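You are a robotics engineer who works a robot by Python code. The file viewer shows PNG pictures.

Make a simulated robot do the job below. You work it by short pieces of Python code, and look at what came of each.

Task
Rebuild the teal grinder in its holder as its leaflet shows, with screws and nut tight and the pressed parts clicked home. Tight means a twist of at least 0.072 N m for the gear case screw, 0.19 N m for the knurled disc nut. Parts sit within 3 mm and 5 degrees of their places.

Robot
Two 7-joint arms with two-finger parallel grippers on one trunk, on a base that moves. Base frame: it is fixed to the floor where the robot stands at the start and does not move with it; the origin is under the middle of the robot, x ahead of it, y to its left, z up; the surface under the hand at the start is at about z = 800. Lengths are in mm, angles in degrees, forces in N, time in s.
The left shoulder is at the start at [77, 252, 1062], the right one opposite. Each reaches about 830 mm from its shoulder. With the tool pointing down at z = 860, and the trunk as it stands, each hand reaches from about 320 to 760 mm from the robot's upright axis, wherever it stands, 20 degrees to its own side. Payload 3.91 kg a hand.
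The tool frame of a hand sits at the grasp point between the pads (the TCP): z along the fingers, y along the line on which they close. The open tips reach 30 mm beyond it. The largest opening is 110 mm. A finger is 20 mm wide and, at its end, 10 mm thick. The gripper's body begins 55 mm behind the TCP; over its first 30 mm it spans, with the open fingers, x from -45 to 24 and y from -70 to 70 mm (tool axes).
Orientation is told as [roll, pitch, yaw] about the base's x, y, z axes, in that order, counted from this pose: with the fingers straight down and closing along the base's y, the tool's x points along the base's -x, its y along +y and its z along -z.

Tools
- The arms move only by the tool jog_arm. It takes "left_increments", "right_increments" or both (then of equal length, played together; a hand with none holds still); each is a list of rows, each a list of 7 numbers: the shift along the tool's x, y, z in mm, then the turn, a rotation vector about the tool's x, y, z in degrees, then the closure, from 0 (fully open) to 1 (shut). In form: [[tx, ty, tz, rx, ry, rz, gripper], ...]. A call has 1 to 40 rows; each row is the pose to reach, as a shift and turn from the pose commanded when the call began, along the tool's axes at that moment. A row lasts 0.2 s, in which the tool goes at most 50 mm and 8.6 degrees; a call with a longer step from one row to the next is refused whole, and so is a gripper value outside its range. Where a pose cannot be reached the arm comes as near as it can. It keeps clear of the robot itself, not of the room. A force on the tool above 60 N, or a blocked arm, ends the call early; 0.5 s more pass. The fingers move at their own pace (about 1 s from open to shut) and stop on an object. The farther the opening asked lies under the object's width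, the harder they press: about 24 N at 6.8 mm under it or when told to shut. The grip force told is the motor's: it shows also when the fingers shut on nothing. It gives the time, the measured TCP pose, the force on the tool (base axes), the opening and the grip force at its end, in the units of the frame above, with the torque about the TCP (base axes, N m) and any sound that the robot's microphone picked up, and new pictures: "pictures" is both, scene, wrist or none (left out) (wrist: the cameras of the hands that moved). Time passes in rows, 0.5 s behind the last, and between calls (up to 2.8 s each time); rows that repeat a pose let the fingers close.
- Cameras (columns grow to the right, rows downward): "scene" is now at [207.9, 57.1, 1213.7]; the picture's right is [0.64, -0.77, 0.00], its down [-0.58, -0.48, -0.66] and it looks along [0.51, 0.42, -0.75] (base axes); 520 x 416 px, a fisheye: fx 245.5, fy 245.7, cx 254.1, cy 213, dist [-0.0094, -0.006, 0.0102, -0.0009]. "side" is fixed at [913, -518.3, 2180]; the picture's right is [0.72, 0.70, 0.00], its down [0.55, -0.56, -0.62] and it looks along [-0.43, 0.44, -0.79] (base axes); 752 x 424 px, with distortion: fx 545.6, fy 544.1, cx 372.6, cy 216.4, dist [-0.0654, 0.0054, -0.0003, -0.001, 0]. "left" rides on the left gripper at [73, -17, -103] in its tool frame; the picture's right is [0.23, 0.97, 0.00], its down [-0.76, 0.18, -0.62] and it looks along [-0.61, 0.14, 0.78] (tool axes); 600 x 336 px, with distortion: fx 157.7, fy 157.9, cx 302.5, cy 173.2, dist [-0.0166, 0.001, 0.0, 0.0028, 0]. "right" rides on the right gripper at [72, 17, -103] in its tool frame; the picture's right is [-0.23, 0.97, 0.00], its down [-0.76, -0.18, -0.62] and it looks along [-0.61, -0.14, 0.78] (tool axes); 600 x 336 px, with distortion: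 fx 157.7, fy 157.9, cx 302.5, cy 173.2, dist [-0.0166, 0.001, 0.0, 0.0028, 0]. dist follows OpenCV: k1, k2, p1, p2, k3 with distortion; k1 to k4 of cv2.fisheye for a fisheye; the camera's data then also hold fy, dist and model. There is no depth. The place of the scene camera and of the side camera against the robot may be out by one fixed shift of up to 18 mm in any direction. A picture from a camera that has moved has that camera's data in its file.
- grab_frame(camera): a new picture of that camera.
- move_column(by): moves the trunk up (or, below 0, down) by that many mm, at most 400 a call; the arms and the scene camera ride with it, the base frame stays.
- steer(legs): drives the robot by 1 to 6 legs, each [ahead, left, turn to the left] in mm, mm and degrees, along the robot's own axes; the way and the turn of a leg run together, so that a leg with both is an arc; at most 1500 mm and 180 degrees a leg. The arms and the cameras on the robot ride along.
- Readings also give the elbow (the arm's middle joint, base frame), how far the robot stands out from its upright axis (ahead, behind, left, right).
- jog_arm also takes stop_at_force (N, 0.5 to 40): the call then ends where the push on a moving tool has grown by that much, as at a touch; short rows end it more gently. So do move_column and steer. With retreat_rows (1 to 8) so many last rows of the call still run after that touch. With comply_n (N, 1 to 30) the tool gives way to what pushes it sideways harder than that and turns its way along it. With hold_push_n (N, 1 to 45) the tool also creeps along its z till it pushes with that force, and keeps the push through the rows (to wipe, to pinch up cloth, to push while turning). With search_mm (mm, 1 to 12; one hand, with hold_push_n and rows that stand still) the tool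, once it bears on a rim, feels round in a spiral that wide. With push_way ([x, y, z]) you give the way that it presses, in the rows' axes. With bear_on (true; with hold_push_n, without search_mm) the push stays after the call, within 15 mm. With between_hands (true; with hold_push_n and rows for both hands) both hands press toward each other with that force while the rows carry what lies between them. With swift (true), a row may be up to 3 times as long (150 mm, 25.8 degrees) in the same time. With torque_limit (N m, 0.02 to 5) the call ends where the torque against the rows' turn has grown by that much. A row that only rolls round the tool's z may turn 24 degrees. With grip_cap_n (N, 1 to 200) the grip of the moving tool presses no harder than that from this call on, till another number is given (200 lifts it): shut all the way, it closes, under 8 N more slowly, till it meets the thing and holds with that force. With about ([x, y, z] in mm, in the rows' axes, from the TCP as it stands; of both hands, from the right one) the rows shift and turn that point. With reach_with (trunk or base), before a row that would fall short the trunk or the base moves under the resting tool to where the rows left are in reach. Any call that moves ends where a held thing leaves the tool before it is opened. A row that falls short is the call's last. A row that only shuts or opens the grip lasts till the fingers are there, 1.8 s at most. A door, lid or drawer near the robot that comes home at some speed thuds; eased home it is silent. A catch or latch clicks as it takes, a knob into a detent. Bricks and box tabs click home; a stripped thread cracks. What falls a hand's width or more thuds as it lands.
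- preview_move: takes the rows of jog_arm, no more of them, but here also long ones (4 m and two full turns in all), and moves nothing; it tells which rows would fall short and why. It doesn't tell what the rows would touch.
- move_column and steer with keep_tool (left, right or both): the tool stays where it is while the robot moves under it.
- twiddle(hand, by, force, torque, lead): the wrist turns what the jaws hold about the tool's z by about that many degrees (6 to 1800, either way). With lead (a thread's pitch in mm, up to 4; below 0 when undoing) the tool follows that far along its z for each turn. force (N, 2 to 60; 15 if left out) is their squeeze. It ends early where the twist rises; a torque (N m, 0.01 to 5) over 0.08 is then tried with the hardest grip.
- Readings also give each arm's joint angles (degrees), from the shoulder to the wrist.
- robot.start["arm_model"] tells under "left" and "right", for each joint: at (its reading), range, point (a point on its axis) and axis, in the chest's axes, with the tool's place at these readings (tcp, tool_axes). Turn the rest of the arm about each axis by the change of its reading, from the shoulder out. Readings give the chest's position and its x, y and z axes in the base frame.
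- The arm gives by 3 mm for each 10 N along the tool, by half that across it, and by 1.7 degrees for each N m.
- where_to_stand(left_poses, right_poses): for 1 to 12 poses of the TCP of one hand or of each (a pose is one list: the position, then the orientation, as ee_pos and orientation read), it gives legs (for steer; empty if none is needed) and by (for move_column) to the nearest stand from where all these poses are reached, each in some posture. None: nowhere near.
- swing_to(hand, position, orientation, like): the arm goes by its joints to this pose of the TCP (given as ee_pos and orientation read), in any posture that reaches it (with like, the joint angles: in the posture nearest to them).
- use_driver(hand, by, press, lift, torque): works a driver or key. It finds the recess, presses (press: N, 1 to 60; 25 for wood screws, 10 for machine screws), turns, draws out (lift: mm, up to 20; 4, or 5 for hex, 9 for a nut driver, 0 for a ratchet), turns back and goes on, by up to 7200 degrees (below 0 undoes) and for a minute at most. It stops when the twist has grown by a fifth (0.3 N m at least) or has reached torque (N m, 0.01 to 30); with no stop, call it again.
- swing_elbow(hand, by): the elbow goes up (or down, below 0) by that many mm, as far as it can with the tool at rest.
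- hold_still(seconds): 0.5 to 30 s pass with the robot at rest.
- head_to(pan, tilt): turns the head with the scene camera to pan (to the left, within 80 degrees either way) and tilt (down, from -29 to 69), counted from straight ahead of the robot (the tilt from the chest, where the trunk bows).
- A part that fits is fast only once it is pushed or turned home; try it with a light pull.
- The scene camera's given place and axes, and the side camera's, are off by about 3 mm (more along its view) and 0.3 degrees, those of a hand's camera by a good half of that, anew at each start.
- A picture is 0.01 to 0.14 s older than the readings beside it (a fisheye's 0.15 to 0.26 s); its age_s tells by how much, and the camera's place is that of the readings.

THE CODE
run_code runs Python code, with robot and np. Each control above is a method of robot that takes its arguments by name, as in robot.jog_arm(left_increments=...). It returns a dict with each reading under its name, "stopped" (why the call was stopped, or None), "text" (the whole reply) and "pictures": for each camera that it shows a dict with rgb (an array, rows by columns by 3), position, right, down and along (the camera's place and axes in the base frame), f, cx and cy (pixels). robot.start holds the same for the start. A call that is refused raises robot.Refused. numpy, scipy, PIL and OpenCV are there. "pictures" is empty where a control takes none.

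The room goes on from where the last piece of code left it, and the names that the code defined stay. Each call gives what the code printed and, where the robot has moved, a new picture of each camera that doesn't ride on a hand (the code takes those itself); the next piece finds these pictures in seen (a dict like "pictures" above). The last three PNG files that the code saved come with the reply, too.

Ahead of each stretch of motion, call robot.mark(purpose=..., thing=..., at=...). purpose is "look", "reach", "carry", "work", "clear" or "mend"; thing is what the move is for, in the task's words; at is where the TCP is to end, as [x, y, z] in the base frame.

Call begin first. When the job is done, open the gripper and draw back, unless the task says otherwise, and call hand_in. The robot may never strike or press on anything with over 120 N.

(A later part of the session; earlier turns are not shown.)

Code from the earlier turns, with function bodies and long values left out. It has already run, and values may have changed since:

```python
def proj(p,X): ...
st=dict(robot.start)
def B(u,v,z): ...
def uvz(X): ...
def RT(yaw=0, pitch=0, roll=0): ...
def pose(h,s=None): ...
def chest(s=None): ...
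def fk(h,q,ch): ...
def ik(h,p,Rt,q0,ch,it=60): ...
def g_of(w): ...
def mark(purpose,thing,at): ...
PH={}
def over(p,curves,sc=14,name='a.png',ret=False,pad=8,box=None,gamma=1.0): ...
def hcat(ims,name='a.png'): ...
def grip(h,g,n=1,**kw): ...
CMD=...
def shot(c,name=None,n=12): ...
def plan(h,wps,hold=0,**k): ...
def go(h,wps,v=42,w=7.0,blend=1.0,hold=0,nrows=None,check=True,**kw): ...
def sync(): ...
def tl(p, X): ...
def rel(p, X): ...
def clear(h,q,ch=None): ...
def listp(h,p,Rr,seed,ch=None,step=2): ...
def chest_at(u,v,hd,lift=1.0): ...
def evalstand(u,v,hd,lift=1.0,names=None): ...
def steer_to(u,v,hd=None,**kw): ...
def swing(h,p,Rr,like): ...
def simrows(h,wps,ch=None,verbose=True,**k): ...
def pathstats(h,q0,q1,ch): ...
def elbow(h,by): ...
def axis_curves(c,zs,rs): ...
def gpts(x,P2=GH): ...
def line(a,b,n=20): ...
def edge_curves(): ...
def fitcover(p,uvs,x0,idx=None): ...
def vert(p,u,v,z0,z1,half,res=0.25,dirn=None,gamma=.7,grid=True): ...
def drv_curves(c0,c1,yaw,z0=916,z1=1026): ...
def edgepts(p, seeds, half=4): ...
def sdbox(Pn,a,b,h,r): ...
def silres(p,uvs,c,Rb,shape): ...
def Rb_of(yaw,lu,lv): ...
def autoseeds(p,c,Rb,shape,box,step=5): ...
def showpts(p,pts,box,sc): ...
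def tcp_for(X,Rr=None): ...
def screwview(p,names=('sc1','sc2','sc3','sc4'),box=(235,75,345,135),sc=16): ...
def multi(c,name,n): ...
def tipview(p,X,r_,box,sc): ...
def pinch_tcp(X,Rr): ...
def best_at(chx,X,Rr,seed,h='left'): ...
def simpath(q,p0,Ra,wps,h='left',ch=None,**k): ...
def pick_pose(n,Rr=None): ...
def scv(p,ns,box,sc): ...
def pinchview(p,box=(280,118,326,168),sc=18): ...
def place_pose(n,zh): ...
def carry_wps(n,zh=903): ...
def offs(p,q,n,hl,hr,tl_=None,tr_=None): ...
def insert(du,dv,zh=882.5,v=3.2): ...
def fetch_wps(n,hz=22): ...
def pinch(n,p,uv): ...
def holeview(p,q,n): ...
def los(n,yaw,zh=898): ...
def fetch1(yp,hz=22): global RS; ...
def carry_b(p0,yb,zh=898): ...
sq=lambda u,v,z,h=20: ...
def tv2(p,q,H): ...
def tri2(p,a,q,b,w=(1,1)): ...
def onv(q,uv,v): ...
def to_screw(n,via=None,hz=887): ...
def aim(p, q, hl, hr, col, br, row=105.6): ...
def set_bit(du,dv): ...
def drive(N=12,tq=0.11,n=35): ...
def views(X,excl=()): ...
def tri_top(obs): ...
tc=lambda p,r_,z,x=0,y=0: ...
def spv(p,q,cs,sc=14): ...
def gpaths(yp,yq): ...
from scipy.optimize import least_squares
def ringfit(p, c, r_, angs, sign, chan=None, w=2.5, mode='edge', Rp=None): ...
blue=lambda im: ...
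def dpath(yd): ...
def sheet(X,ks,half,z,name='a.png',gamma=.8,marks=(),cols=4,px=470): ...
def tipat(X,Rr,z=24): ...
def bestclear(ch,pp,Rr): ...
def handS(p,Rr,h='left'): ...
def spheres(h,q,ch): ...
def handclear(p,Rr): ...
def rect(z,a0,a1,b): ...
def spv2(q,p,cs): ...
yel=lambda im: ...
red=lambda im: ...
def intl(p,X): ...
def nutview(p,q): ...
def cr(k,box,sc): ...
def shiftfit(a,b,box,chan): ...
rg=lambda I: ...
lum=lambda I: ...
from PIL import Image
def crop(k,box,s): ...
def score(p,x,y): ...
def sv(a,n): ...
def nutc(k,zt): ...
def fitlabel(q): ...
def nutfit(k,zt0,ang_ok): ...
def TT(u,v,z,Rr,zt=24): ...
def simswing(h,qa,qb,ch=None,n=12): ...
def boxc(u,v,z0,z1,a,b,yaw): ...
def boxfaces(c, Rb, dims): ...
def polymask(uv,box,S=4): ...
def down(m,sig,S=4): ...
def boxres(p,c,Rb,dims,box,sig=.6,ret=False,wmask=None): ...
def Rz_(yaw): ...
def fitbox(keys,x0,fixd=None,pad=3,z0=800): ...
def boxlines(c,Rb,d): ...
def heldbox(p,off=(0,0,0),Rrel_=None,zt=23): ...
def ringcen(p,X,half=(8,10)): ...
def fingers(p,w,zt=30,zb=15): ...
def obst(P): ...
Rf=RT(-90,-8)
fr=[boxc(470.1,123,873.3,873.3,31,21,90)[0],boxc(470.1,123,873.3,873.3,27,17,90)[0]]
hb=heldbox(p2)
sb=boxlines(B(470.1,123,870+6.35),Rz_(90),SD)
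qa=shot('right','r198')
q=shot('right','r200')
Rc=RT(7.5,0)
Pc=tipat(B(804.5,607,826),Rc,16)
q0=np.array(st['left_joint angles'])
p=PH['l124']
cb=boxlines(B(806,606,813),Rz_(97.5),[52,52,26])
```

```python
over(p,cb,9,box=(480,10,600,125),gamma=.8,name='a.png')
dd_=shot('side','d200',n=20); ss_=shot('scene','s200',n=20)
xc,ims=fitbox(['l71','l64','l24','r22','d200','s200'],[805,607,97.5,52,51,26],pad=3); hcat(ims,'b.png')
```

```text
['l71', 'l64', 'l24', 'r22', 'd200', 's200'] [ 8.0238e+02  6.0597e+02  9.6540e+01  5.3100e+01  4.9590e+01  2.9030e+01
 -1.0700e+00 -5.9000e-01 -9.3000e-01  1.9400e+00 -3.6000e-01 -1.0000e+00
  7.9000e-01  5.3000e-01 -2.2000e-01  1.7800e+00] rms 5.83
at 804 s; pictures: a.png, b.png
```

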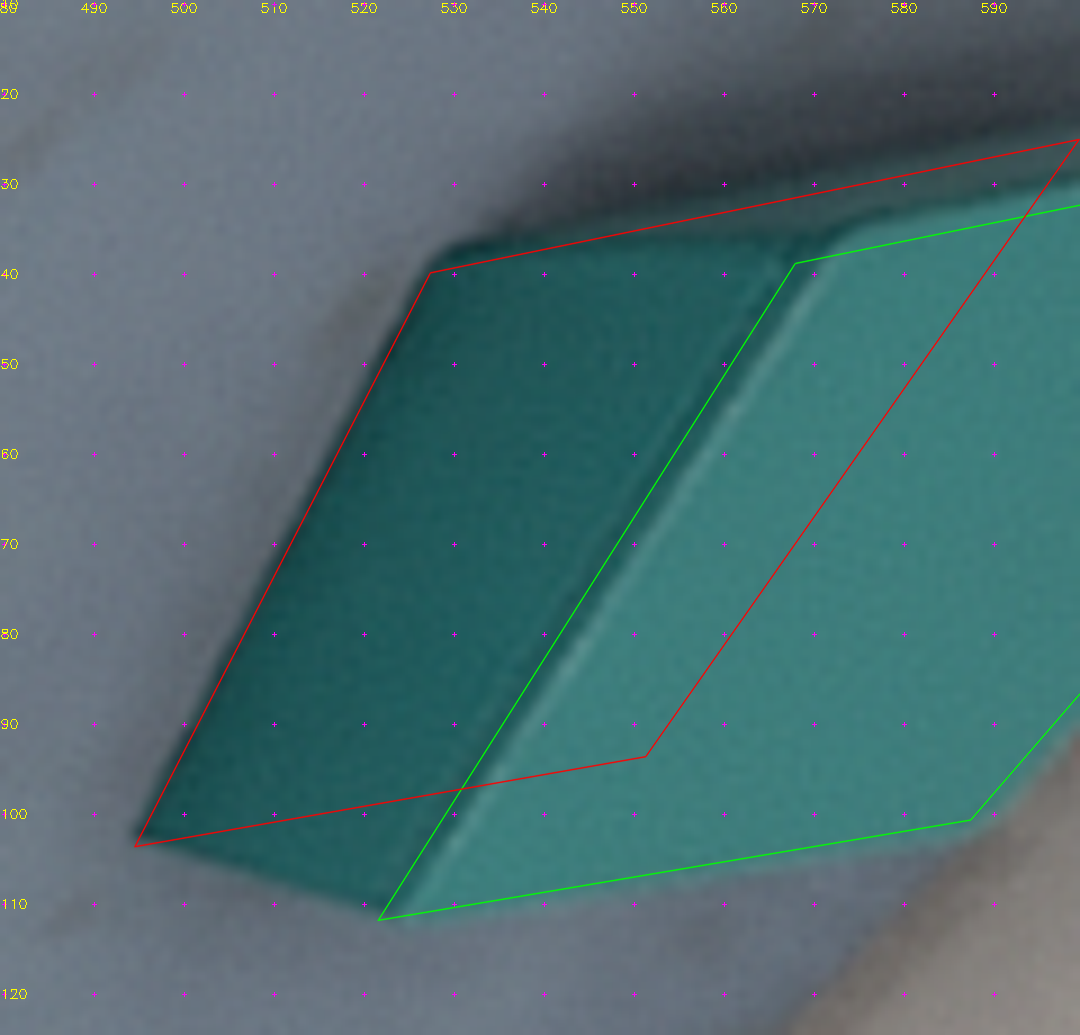

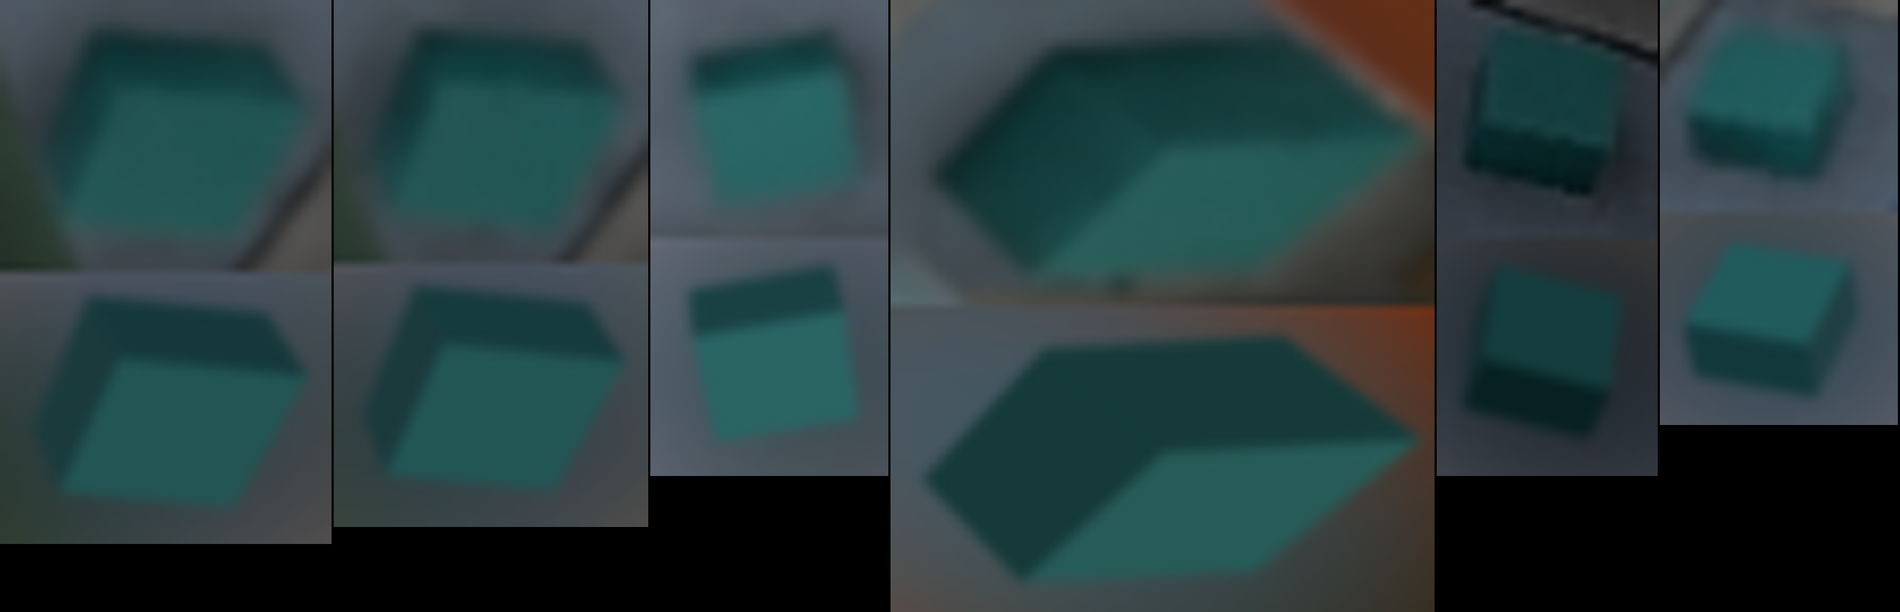

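```python
obs={(0,0):(571.5,35.3),(0,3):(522.6,112.6),(0,2):(590.5,101.8),(1,0):(528.3,36.8),(1,3):(494.0,102.6)}
def rs(x):
    L=boxlines(B(x[0],x[1],800+x[5]/2),Rz_(x[2]),x[3:6]); return np.concatenate([proj(p,L[i][j])[0]-np.array(o) for (i,j),o in obs.items()])
f=least_squares(rs,[805,606,97,53,50,28]); print(f.x.round(2),f.fun.round(2))
# the bay
CD=np.array([53,50,28.])
pl=[boxc(469.8,16.3,853,853,46,44,90)[0],boxc(469.8,16.3,853,853,53,50,90)[0]]
step=np.array([B(469.8+t,46.5,870) for t in(-12,12)]); end=np.array([B(u_,v_,z_) for u_,v_,z_ in((440,-19,875),(500,-19,875),(500,-31,875),(440,-31,875),(440,-19,875))])
hcat([over(PH[k],pl+[step,end],None,ret=True,gamma=.7) for k in('l183','l170')],'a.png')
hcat([over(PH[k],pl+[step,end],None,ret=True,gamma=.7) for k in('l188','r200')],'b.png')
```

```text
[806.2  606.82  97.01  53.64  53.66  27.35] [ 0.49  0.11 -0.31 -0.46 -0.11 -0.7   0.01  0.26 -0.26  0.87]
at 804 s; pictures: a.png, b.png
```

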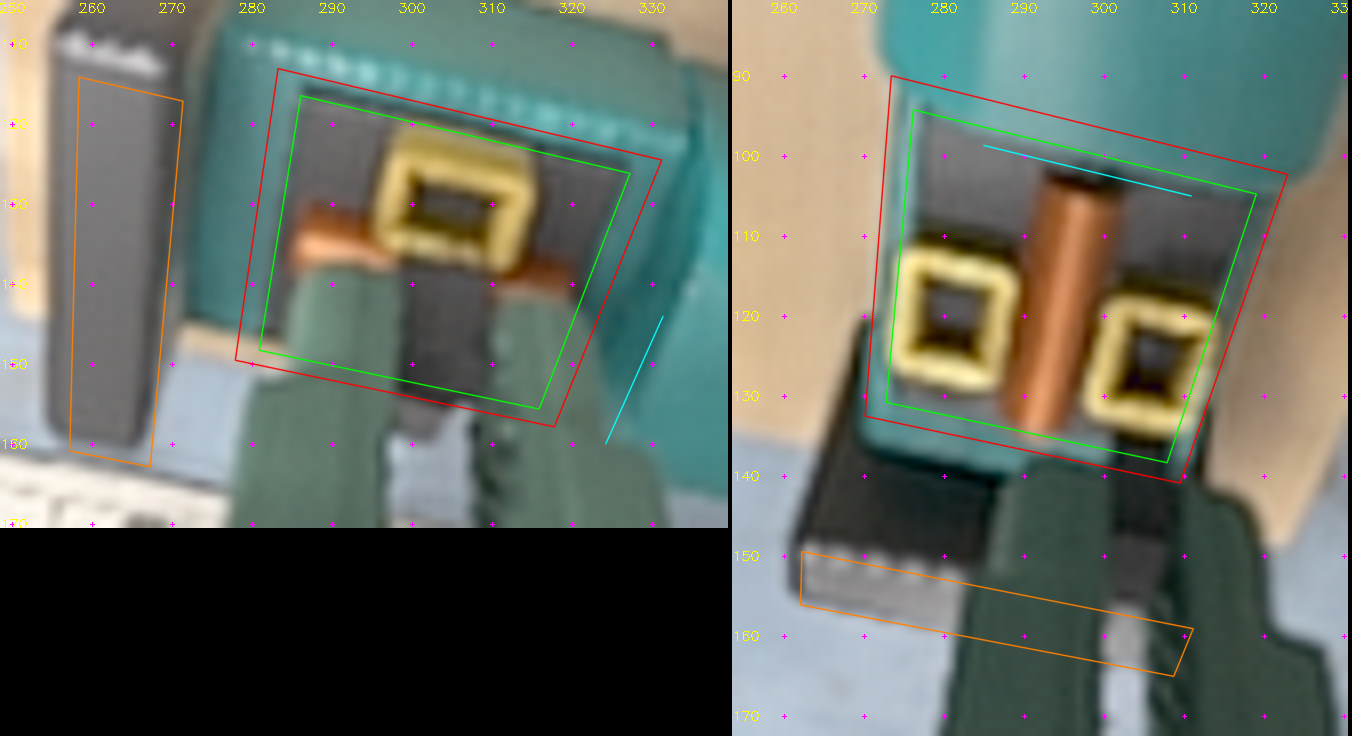

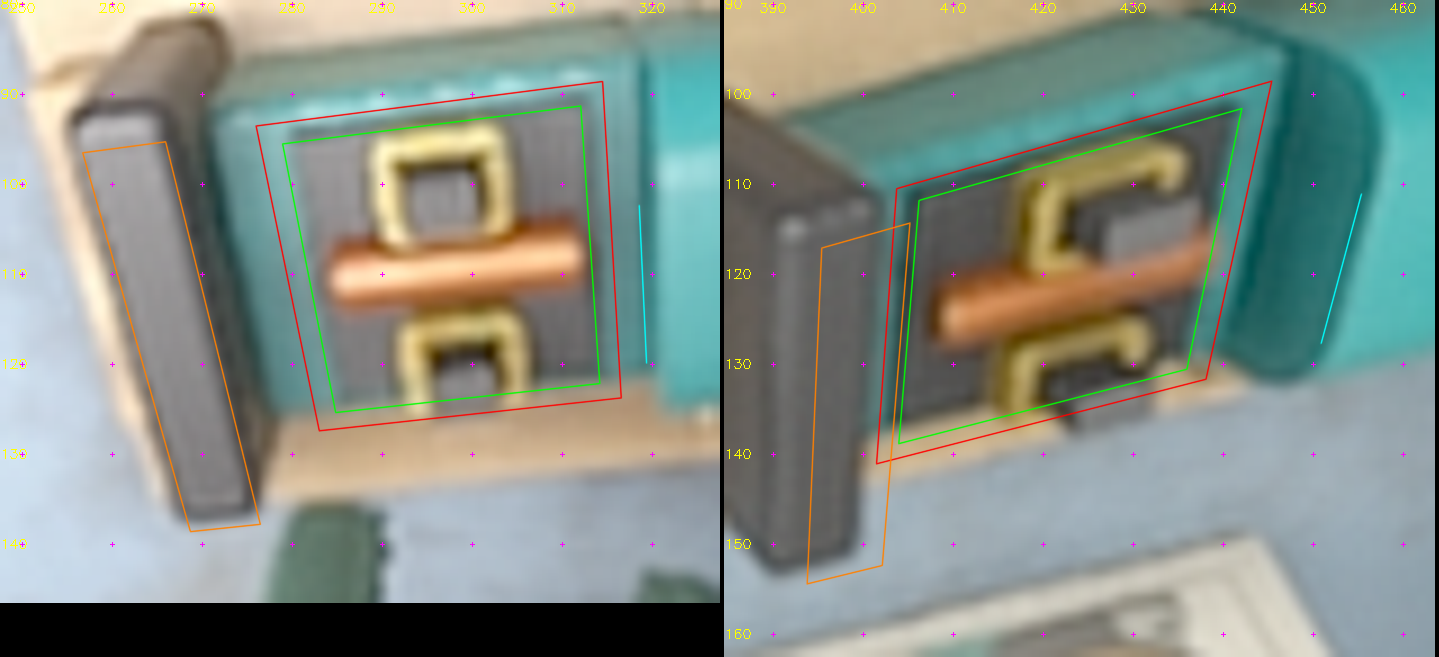

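```python
Rc=RT(7,-5); Pc=tipat(B(804.5,606.5,827.5),Rc,24)
wl=[(B(473,134,965),RT(-86,-7),g_of(28)),(B(560,240,1055),RT(-60,-3),g_of(60)),(B(640,400,1092),RT(-30,-3),g_of(72)),(B(765,565,1005),RT(0,-5),g_of(72)),(Pc+B(-4,-2,58),Rc,g_of(72))]
res_=simpath(np.array(st['left_joint angles']),*CMD['left'],wl); print(res_)
assert res_[1][0]>20 and res_[2]<1
mark('reach','brush cap',Pc)
go('left',wl)
print(clear('left',st['left_joint angles']))
p=shot('left','l201'); Image.fromarray(p['rgb']).resize((1500,840),Image.LANCZOS).save('a.png')
over(p,boxlines(B(804.5,606.5,813.7),Rz_(97),[53.5,53.5,27.4]),14,gamma=.8,name='b.png')
```

```text
(array([ 104.75667859,   65.08262156, -115.93954711,   71.71989106,
         95.80005857,  -61.64143609,   31.79302141]), (34, 'wall', 'lug', (np.float64(798.0), np.float64(604.0), np.float64(909.0))), np.float64(0.2), 1219)
t=808.4 stopped=None left: uvz=[799.7 603.5 911.7] rpy(bench)=[-0.3 -5.   6.8] F=[-0.3  0.5  0.1] T=[0.0, 0.01, 0.03] w=72.1 gf=0.1 q=[104.5, 65.3, -114.8, 71.6, 95.7, -62.1, 31.3] elbow=[ 511.7  686.6 1217.8]
   | left joints allow a turn about the tool's z of: [200.0, -140.0]
    err [ 1.2 -0.7  2.3] [-0.27 -0.13 -0.23] 20 rows
[(32, 'wall', 'lug'), (41, 'panel', 'fore')]
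at 808 s; pictures: scene, side, a.png, b.png
```

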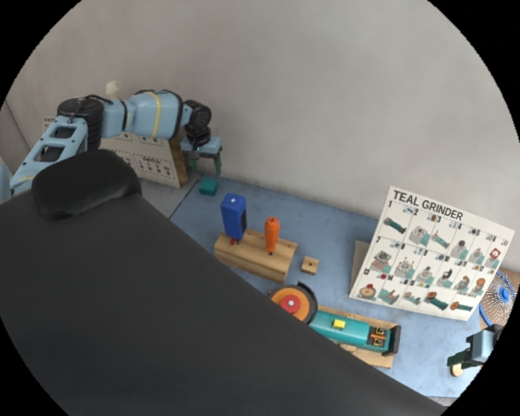

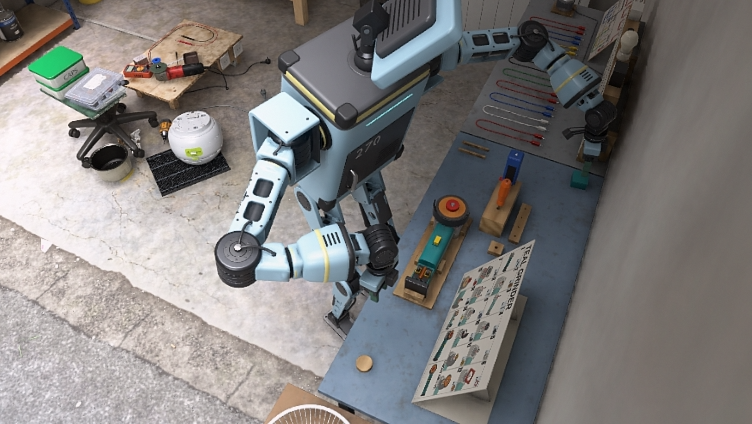

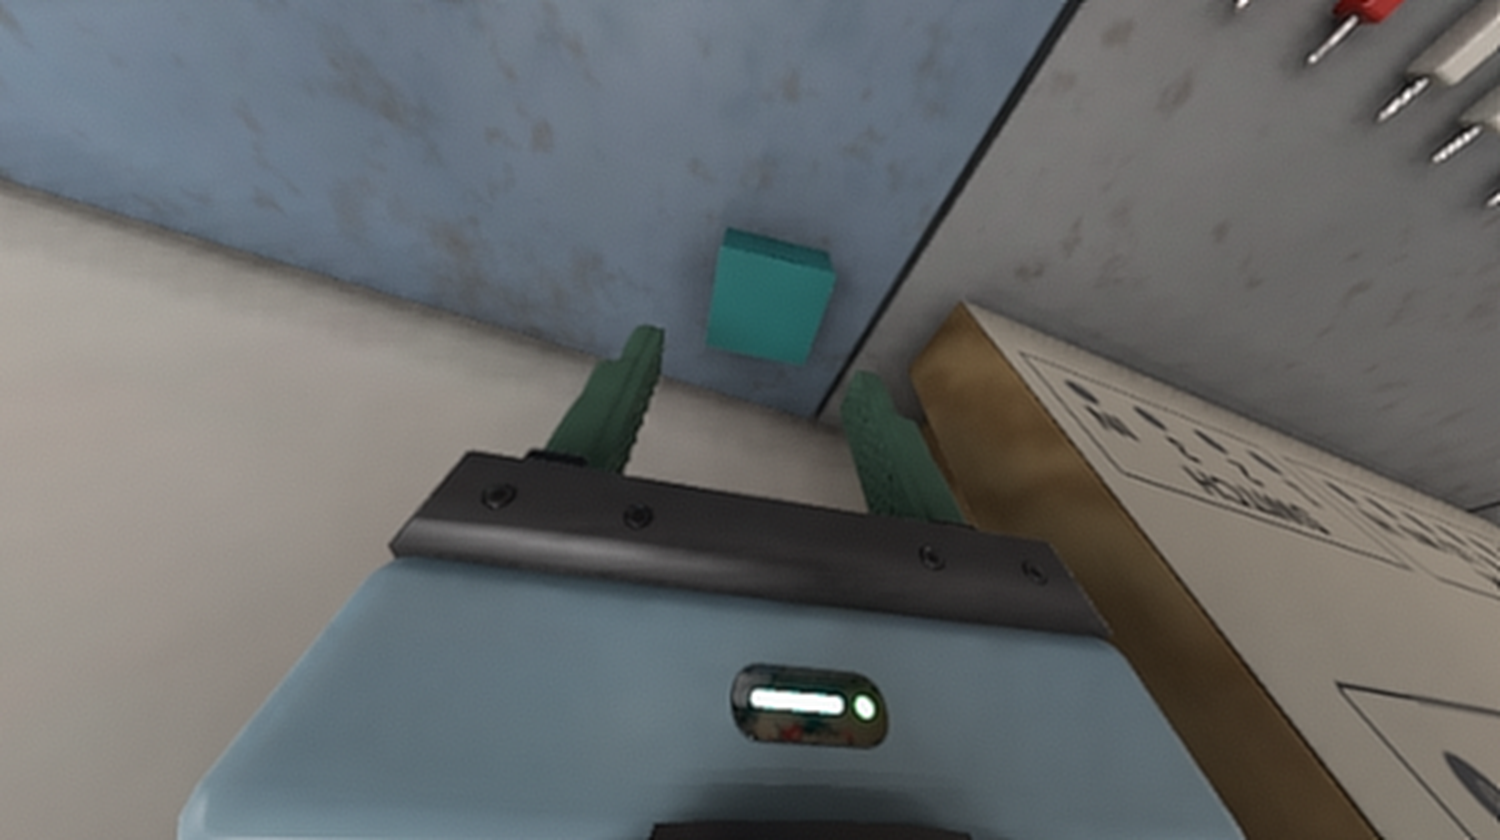

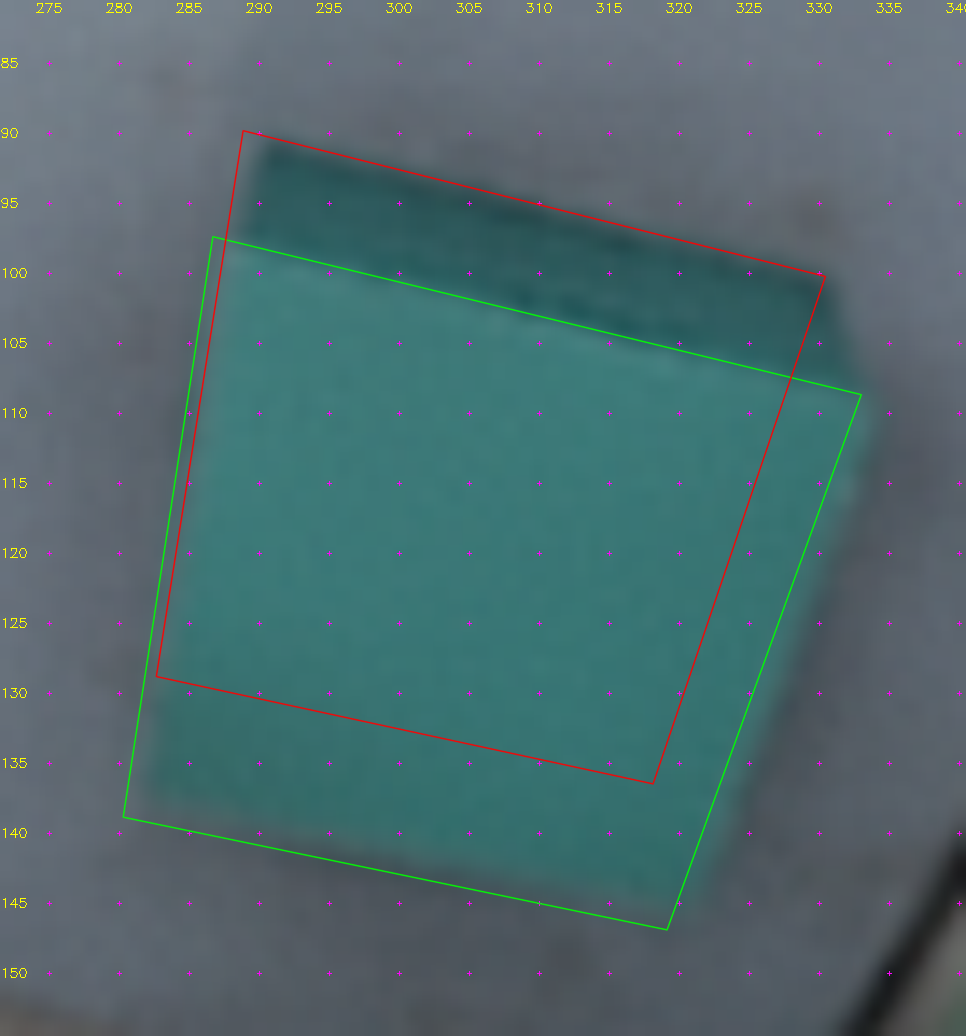

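```python
xc,ims=fitbox(['l201','l71','r22'],[803.5,608,96,53.5,51,27.4],pad=3)
xc1,ims1=fitbox(['l201'],[803.5,608,96,53.5,51,27.4],pad=3)
hcat([over(p,boxlines(B(xc[0],xc[1],800+xc[5]/2),Rz_(xc[2]),xc[3:6]),12,gamma=.8,ret=True)],'b.png')
sheet(B(470,16,851.5),['l170','l177','l178','l183','l188','r200','r157','l184'],34,851.5,name='a.png',gamma=.7)
```

```text
['l201', 'l71', 'r22'] [ 8.0173e+02  6.0732e+02  9.6710e+01  5.2730e+01  4.9610e+01  2.9160e+01
  7.5000e-01 -1.2700e+00  1.7000e-01 -2.6600e+00] rms 5.6
['l201'] [802.53 607.64  96.83  53.12  50.54  27.18] rms 4.49
at 808 s; pictures: b.png, a.png
```

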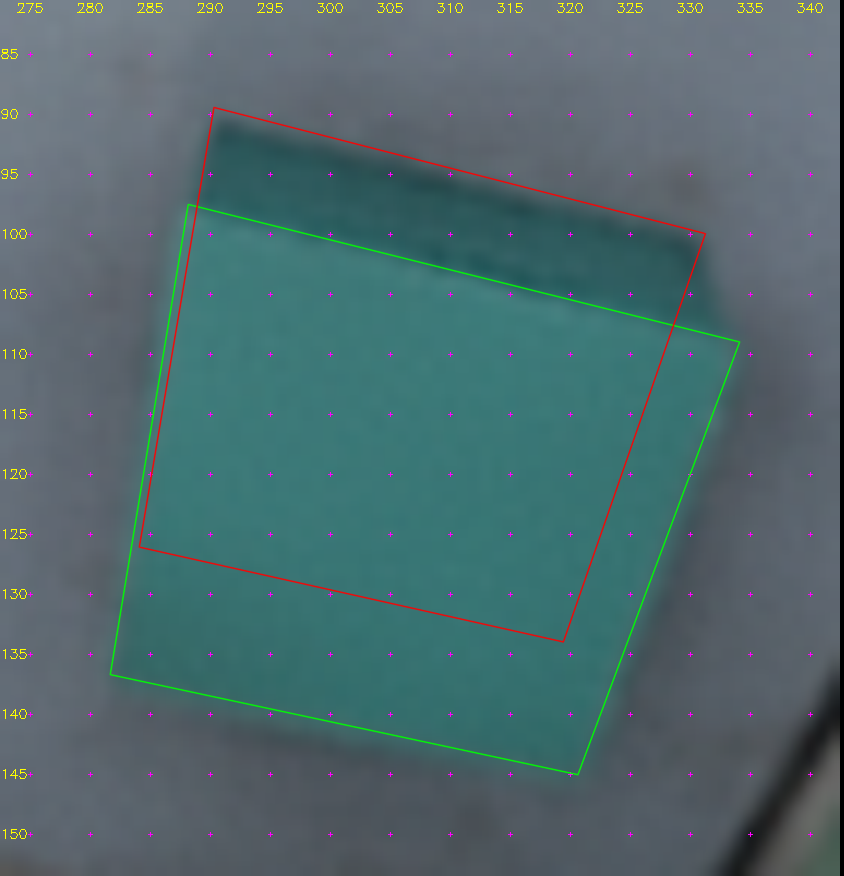

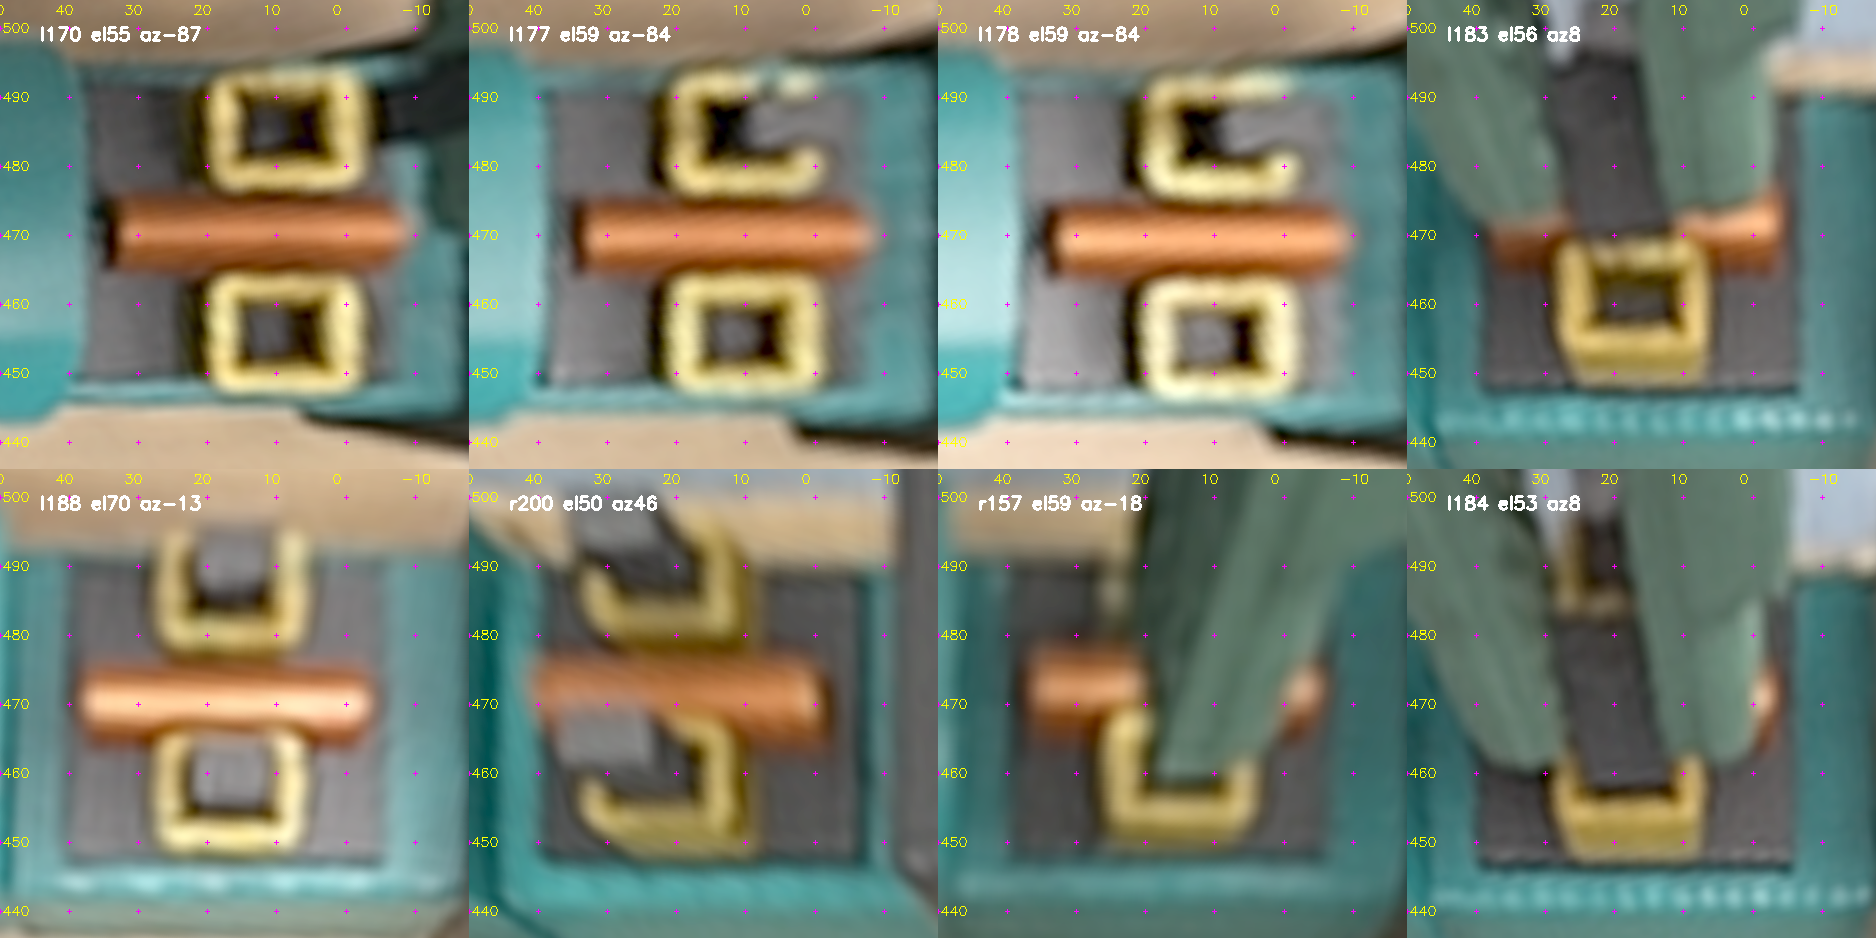

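```python
CD=np.array([53,50.2,27.8])
Rc=RT(6.8,-3); Pc=tipat(B(802.3,607.5,822.3),Rc,30); print(uvz(Pc))
res_=simpath(np.array(st['left_joint angles']),*CMD['left'],[(Pc,Rc,0)]); print(res_)
mark('reach','brush cap',Pc)
go('left',[(Pc+[0,0,18],Rc,g_of(66)),(Pc,Rc,g_of(62))],v=18)
print(clear('left',st['left_joint angles']))
p=shot('left','l202')
over(p,boxlines(B(802.3,607.5,800+CD[2]/2),Rz_(96.8),CD)+[tl(p,[[0,0,15],[0,0,45]])]+fingers(p,st['left_gripper_width']),12,box=(255,105,355,190),gamma=.8)
```

```text
[800.7 607.3 852.3]
(array([  96.36773322,   60.08699569, -115.07417901,   62.73131534,
        100.46253676,  -57.08944517,   26.70344928]), (29, 'wall', 'lug', (np.float64(801.0), np.float64(607.0), np.float64(852.0))), np.float64(0.3), 1190)
t=810.2 stopped=None left: uvz=[802.1 608.2 851.8] rpy(bench)=[ 0.  -3.4  6.7] F=[ 1.1  0.7 -0.3] T=[0.0, 0.0, 0.01] w=61.8 gf=0.1 q=[95.4, 60.3, -113.4, 62.7, 99.4, -57.3, 26.9] elbow=[ 523.7  667.5 1187.9]
   | left joints allow a turn about the tool's z of: [200.0, -150.0]
    err [ 1.4  0.9 -0.5] [ 0.17 -0.36 -0.1 ] 6 rows
[(29, 'wall', 'lug'), (39, 'panel', 'fore')]
at 810 s; pictures: scene, side, a.png
```

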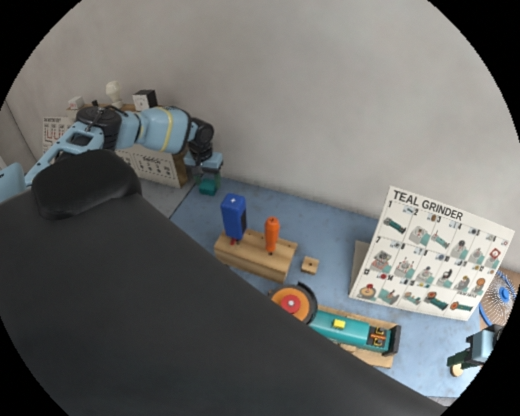

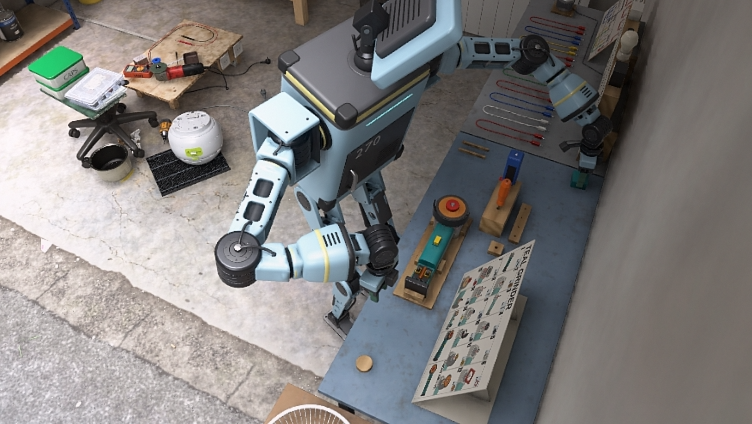

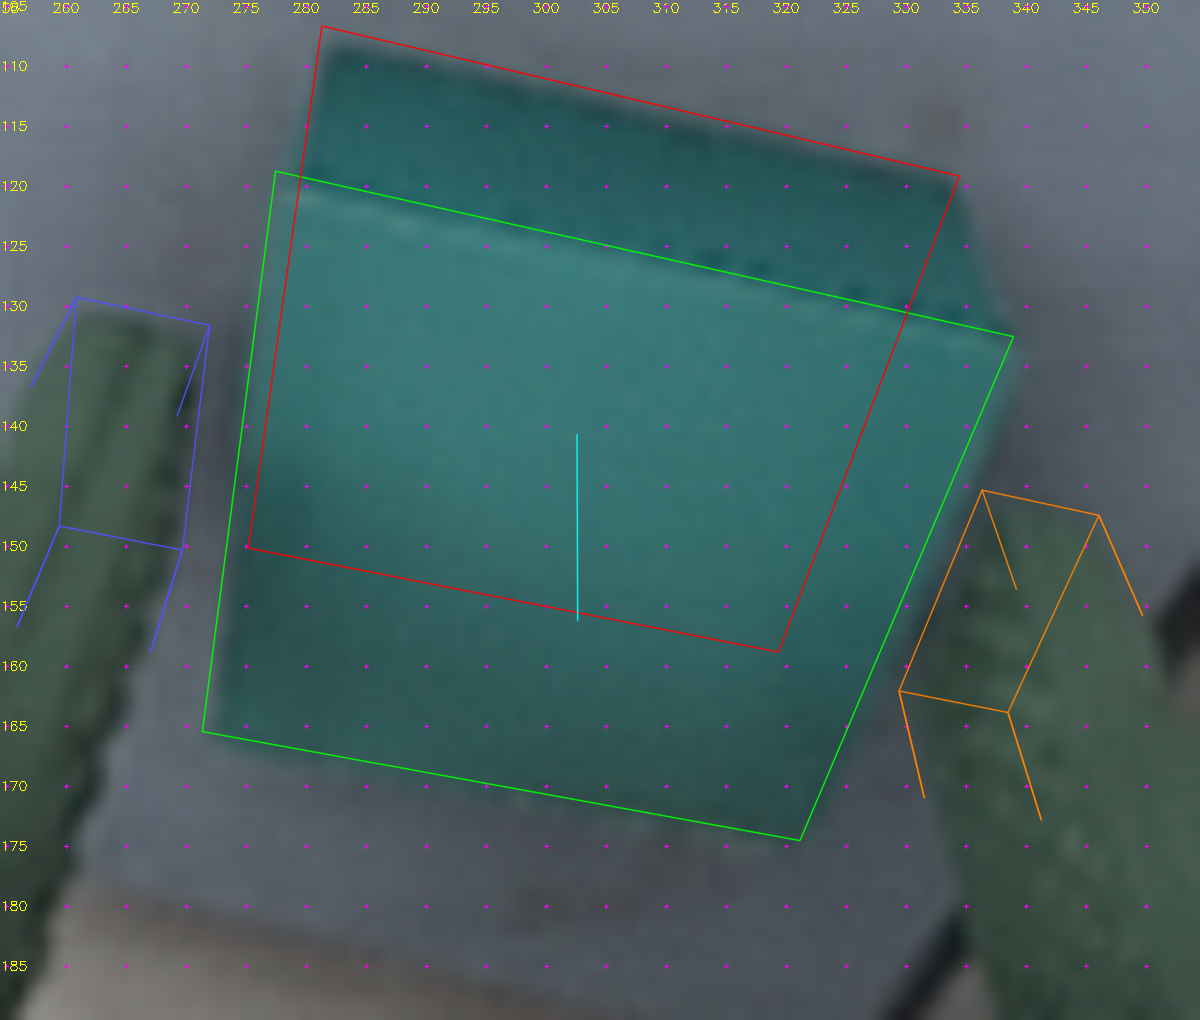

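```python
grip('left',1.0)
pa=shot('left','l203')
xh,_=fitbox(['l202'],[803,608,96.8,53,50.2,27.8],pad=1)
mark('carry','brush cap',B(469.9,16.5,905))
go('left',[(CMD['left'][0]+B(-5,-3,45),Rc,1.0)],v=25)
p=shot('left','l204')
Rrel=Rc.T@Rz_(96.8); BD=CD
hcat([over(k,heldbox(k,zt=24.3),10,box=(262,100,348,185),gamma=.8,ret=True) for k in(pa,p)],'a.png')
```

```text
t=811.2 stopped=None left: uvz=[802.1 608.2 851.7] rpy(bench)=[ 0.  -3.4  6.7] F=[ 0.9 -0.4  0. ] T=[-0.03, 0.01, -0.02] w=53.5 gf=23.4 q=[95.3, 60.3, -113.3, 62.7, 99.4, -57.3, 26.9] elbow=[ 523.7  667.5 1187.9]
   | left joints allow a turn about the tool's z of: [200.0, -150.0]
['l202'] [791.48 606.75  96.38  52.    27.7   26.5 ] rms 6.26
t=812.4 stopped=None left: uvz=[797.2 604.  895.4] rpy(bench)=[-0.1 -2.8  6.9] F=[0.1 0.1 0. ] T=[-0.01, -0.01, -0.01] w=53.5 gf=23.9 q=[102.0, 63.6, -114.6, 68.7, 97.8, -62.4, 29.4] elbow=[ 513.7  679.9 1212.2]
   | left joints allow a turn about the tool's z of: [200.0, -140.0]
    err [ 1.  -0.6 -1.7] [-0.18  0.14  0.09] 4 rows
at 812 s; pictures: scene, side, a.png
```

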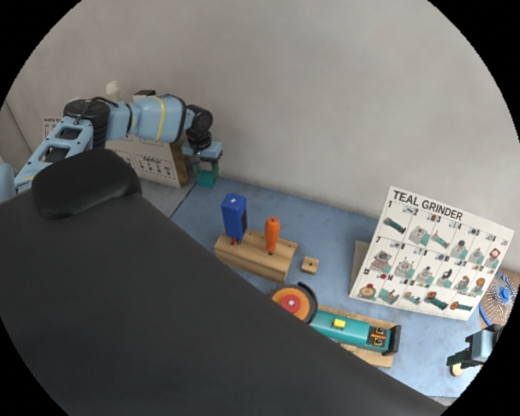

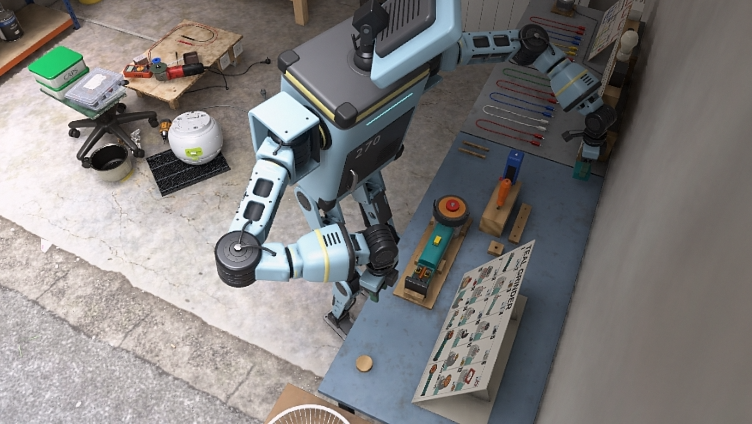

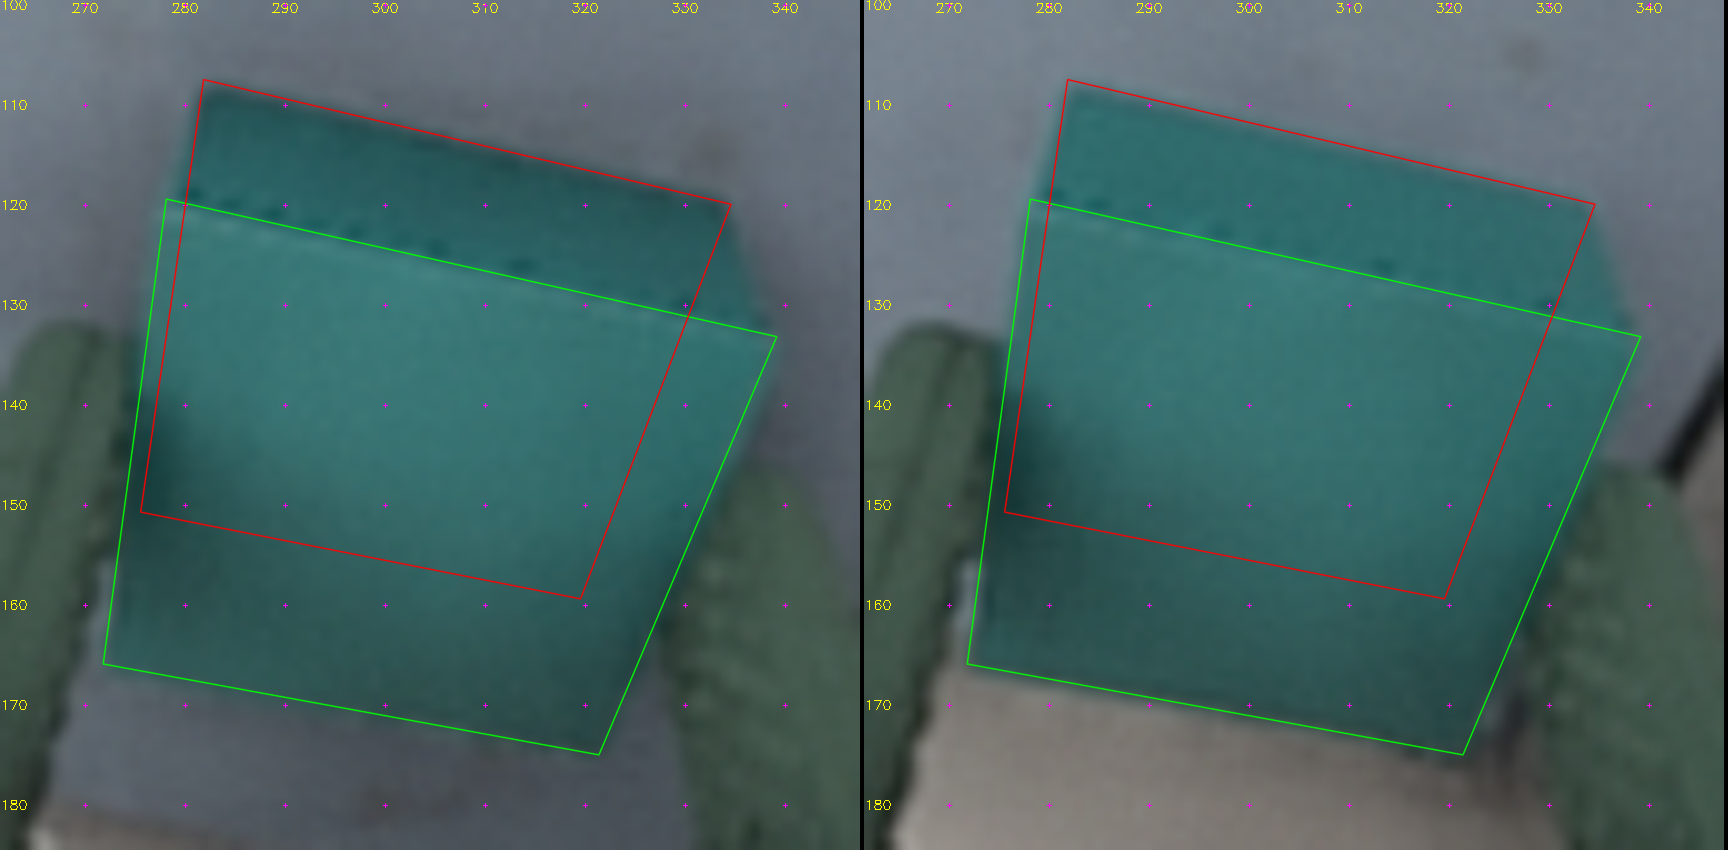

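```python
Rq=RT(0,-3); Pq=tipat(B(469.7,16.5,879+27.8),Rq,24.3); print(uvz(Pq))
wl=[(B(765,565,1020),RT(6,-3),1.0),(B(655,425,1115),RT(4,-3),1.0),(B(560,250,1085),RT(2,-3),1.0),(B(478,40,985),Rq,1.0),(Pq+[0,0,18],Rq,1.0),(Pq,Rq,1.0)]
res_=simpath(np.array(st['left_joint angles']),*CMD['left'],wl); print(res_)
low=min((min(float(d[0]) for d in obst(np.array([P_-[0,0,40]])).values())-40,tuple(uvz(P_).round())) for P_,R_,g_ in plan('left',wl)[1][3:]); print('cap clearance',low)
assert res_[1][0]>20 and res_[2]<1 and low[0]>12
mark('carry','brush cap',Pq-[0,0,30])
go('left',wl,v=38)
p=shot('left','l205'); q=shot('right','r205')
hb=heldbox(p,off=(-0.5,0,0),zt=24.3); print(uvz(hb[1][:4].mean(0)))
pl=[boxc(469.9,16.5,851.5,851.5,46,43,90)[0],boxc(469.9,16.5,848.5,848.5,53.5,50.3,90)[0]]
hcat([over(p,pl+hb,10,box=(262,85,348,185),gamma=.8,ret=True),over(q,pl+hb,10,gamma=.8,ret=True)],'a.png')
```

```text
[468.4  16.5 931.1]
(array([ 105.22983883,   -7.59346372, -110.17037678,   87.86631176,
         88.90369381,  -70.98558899,  114.70780733]), (35, 'wall', 'wrist', (np.float64(794.0), np.float64(602.0), np.float64(905.0))), np.float64(0.1), 1226)
cap clearance (3.2095904579487353, (np.float64(623.0), np.float64(366.0), np.float64(1105.0)))
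Traceback (most recent call last):
  File "code362", line 5, in <module>
    assert res_[1][0]>20 and res_[2]<1 and low[0]>12
           ^^^^^^^^^^^^^^^^^^^^^^^^^^^^^^^^^^^^^^^^^
AssertionError
at 812 s; pictures: none, as the robot has not moved
```

```python
wl=[(B(765,565,1030),RT(6,-3),1.0),(B(660,430,1128),RT(4,-3),1.0),(B(570,270,1105),RT(2,-3),1.0),(B(478,40,985),Rq,1.0),(Pq+[0,0,18],Rq,1.0),(Pq,Rq,1.0)]
res_=simpath(np.array(st['left_joint angles']),*CMD['left'],wl); print(res_)
low=min((min(float(d[0]) for d in obst(np.array([P_-[0,0,40]])).values())-40,tuple(uvz(P_).round())) for P_,R_,g_ in plan('left',wl)[1][3:]); print('cap clearance',low)
assert res_[1][0]>20 and res_[2]<1 and low[0]>12
mark('carry','brush cap',Pq-[0,0,30])
go('left',wl,v=38)
p=shot('left','l205'); q=shot('right','r205')
hb=heldbox(p,off=(-0.5,0,0),zt=24.3); print(uvz(hb[1][:4].mean(0)))
pl=[boxc(469.9,16.5,851.5,851.5,46,43,90)[0],boxc(469.9,16.5,848.5,848.5,53.5,50.3,90)[0]]
hcat([over(p,pl+hb,10,box=(262,85,348,185),gamma=.8,ret=True),over(q,pl+hb,10,gamma=.8,ret=True)],'a.png')
```

```text
(array([ 105.56704482,   -7.71733406, -110.52245433,   87.86683673,
         89.27226816,  -70.60217224,  114.71460318]), (35, 'wall', 'wrist', (np.float64(795.0), np.float64(602.0), np.float64(904.0))), np.float64(0.1), 1227)
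cap clearance (15.804748671094089, (np.float64(626.0), np.float64(369.0), np.float64(1119.0)))
t=817.8 stopped=None left: uvz=[468.   16.1 929.9] rpy(bench)=[ 0.  -3.1  0.1] F=[-0.5  0.2 -0.9] T=[0.01, -0.01, 0.0] w=53.5 gf=23.9 q=[105.9, -7.9, -110.9, 87.9, 89.4, -70.3, 115.0] elbow=[ 546.2  291.4 1229.6]
   | left joints allow a turn about the tool's z of: [280.0, -50.0]
    err [-0.4 -0.4 -1.2] [ 0.03 -0.09  0.1 ] 25 rows
[470.   16.2 878.1]
at 818 s; pictures: scene, side, a.png
```

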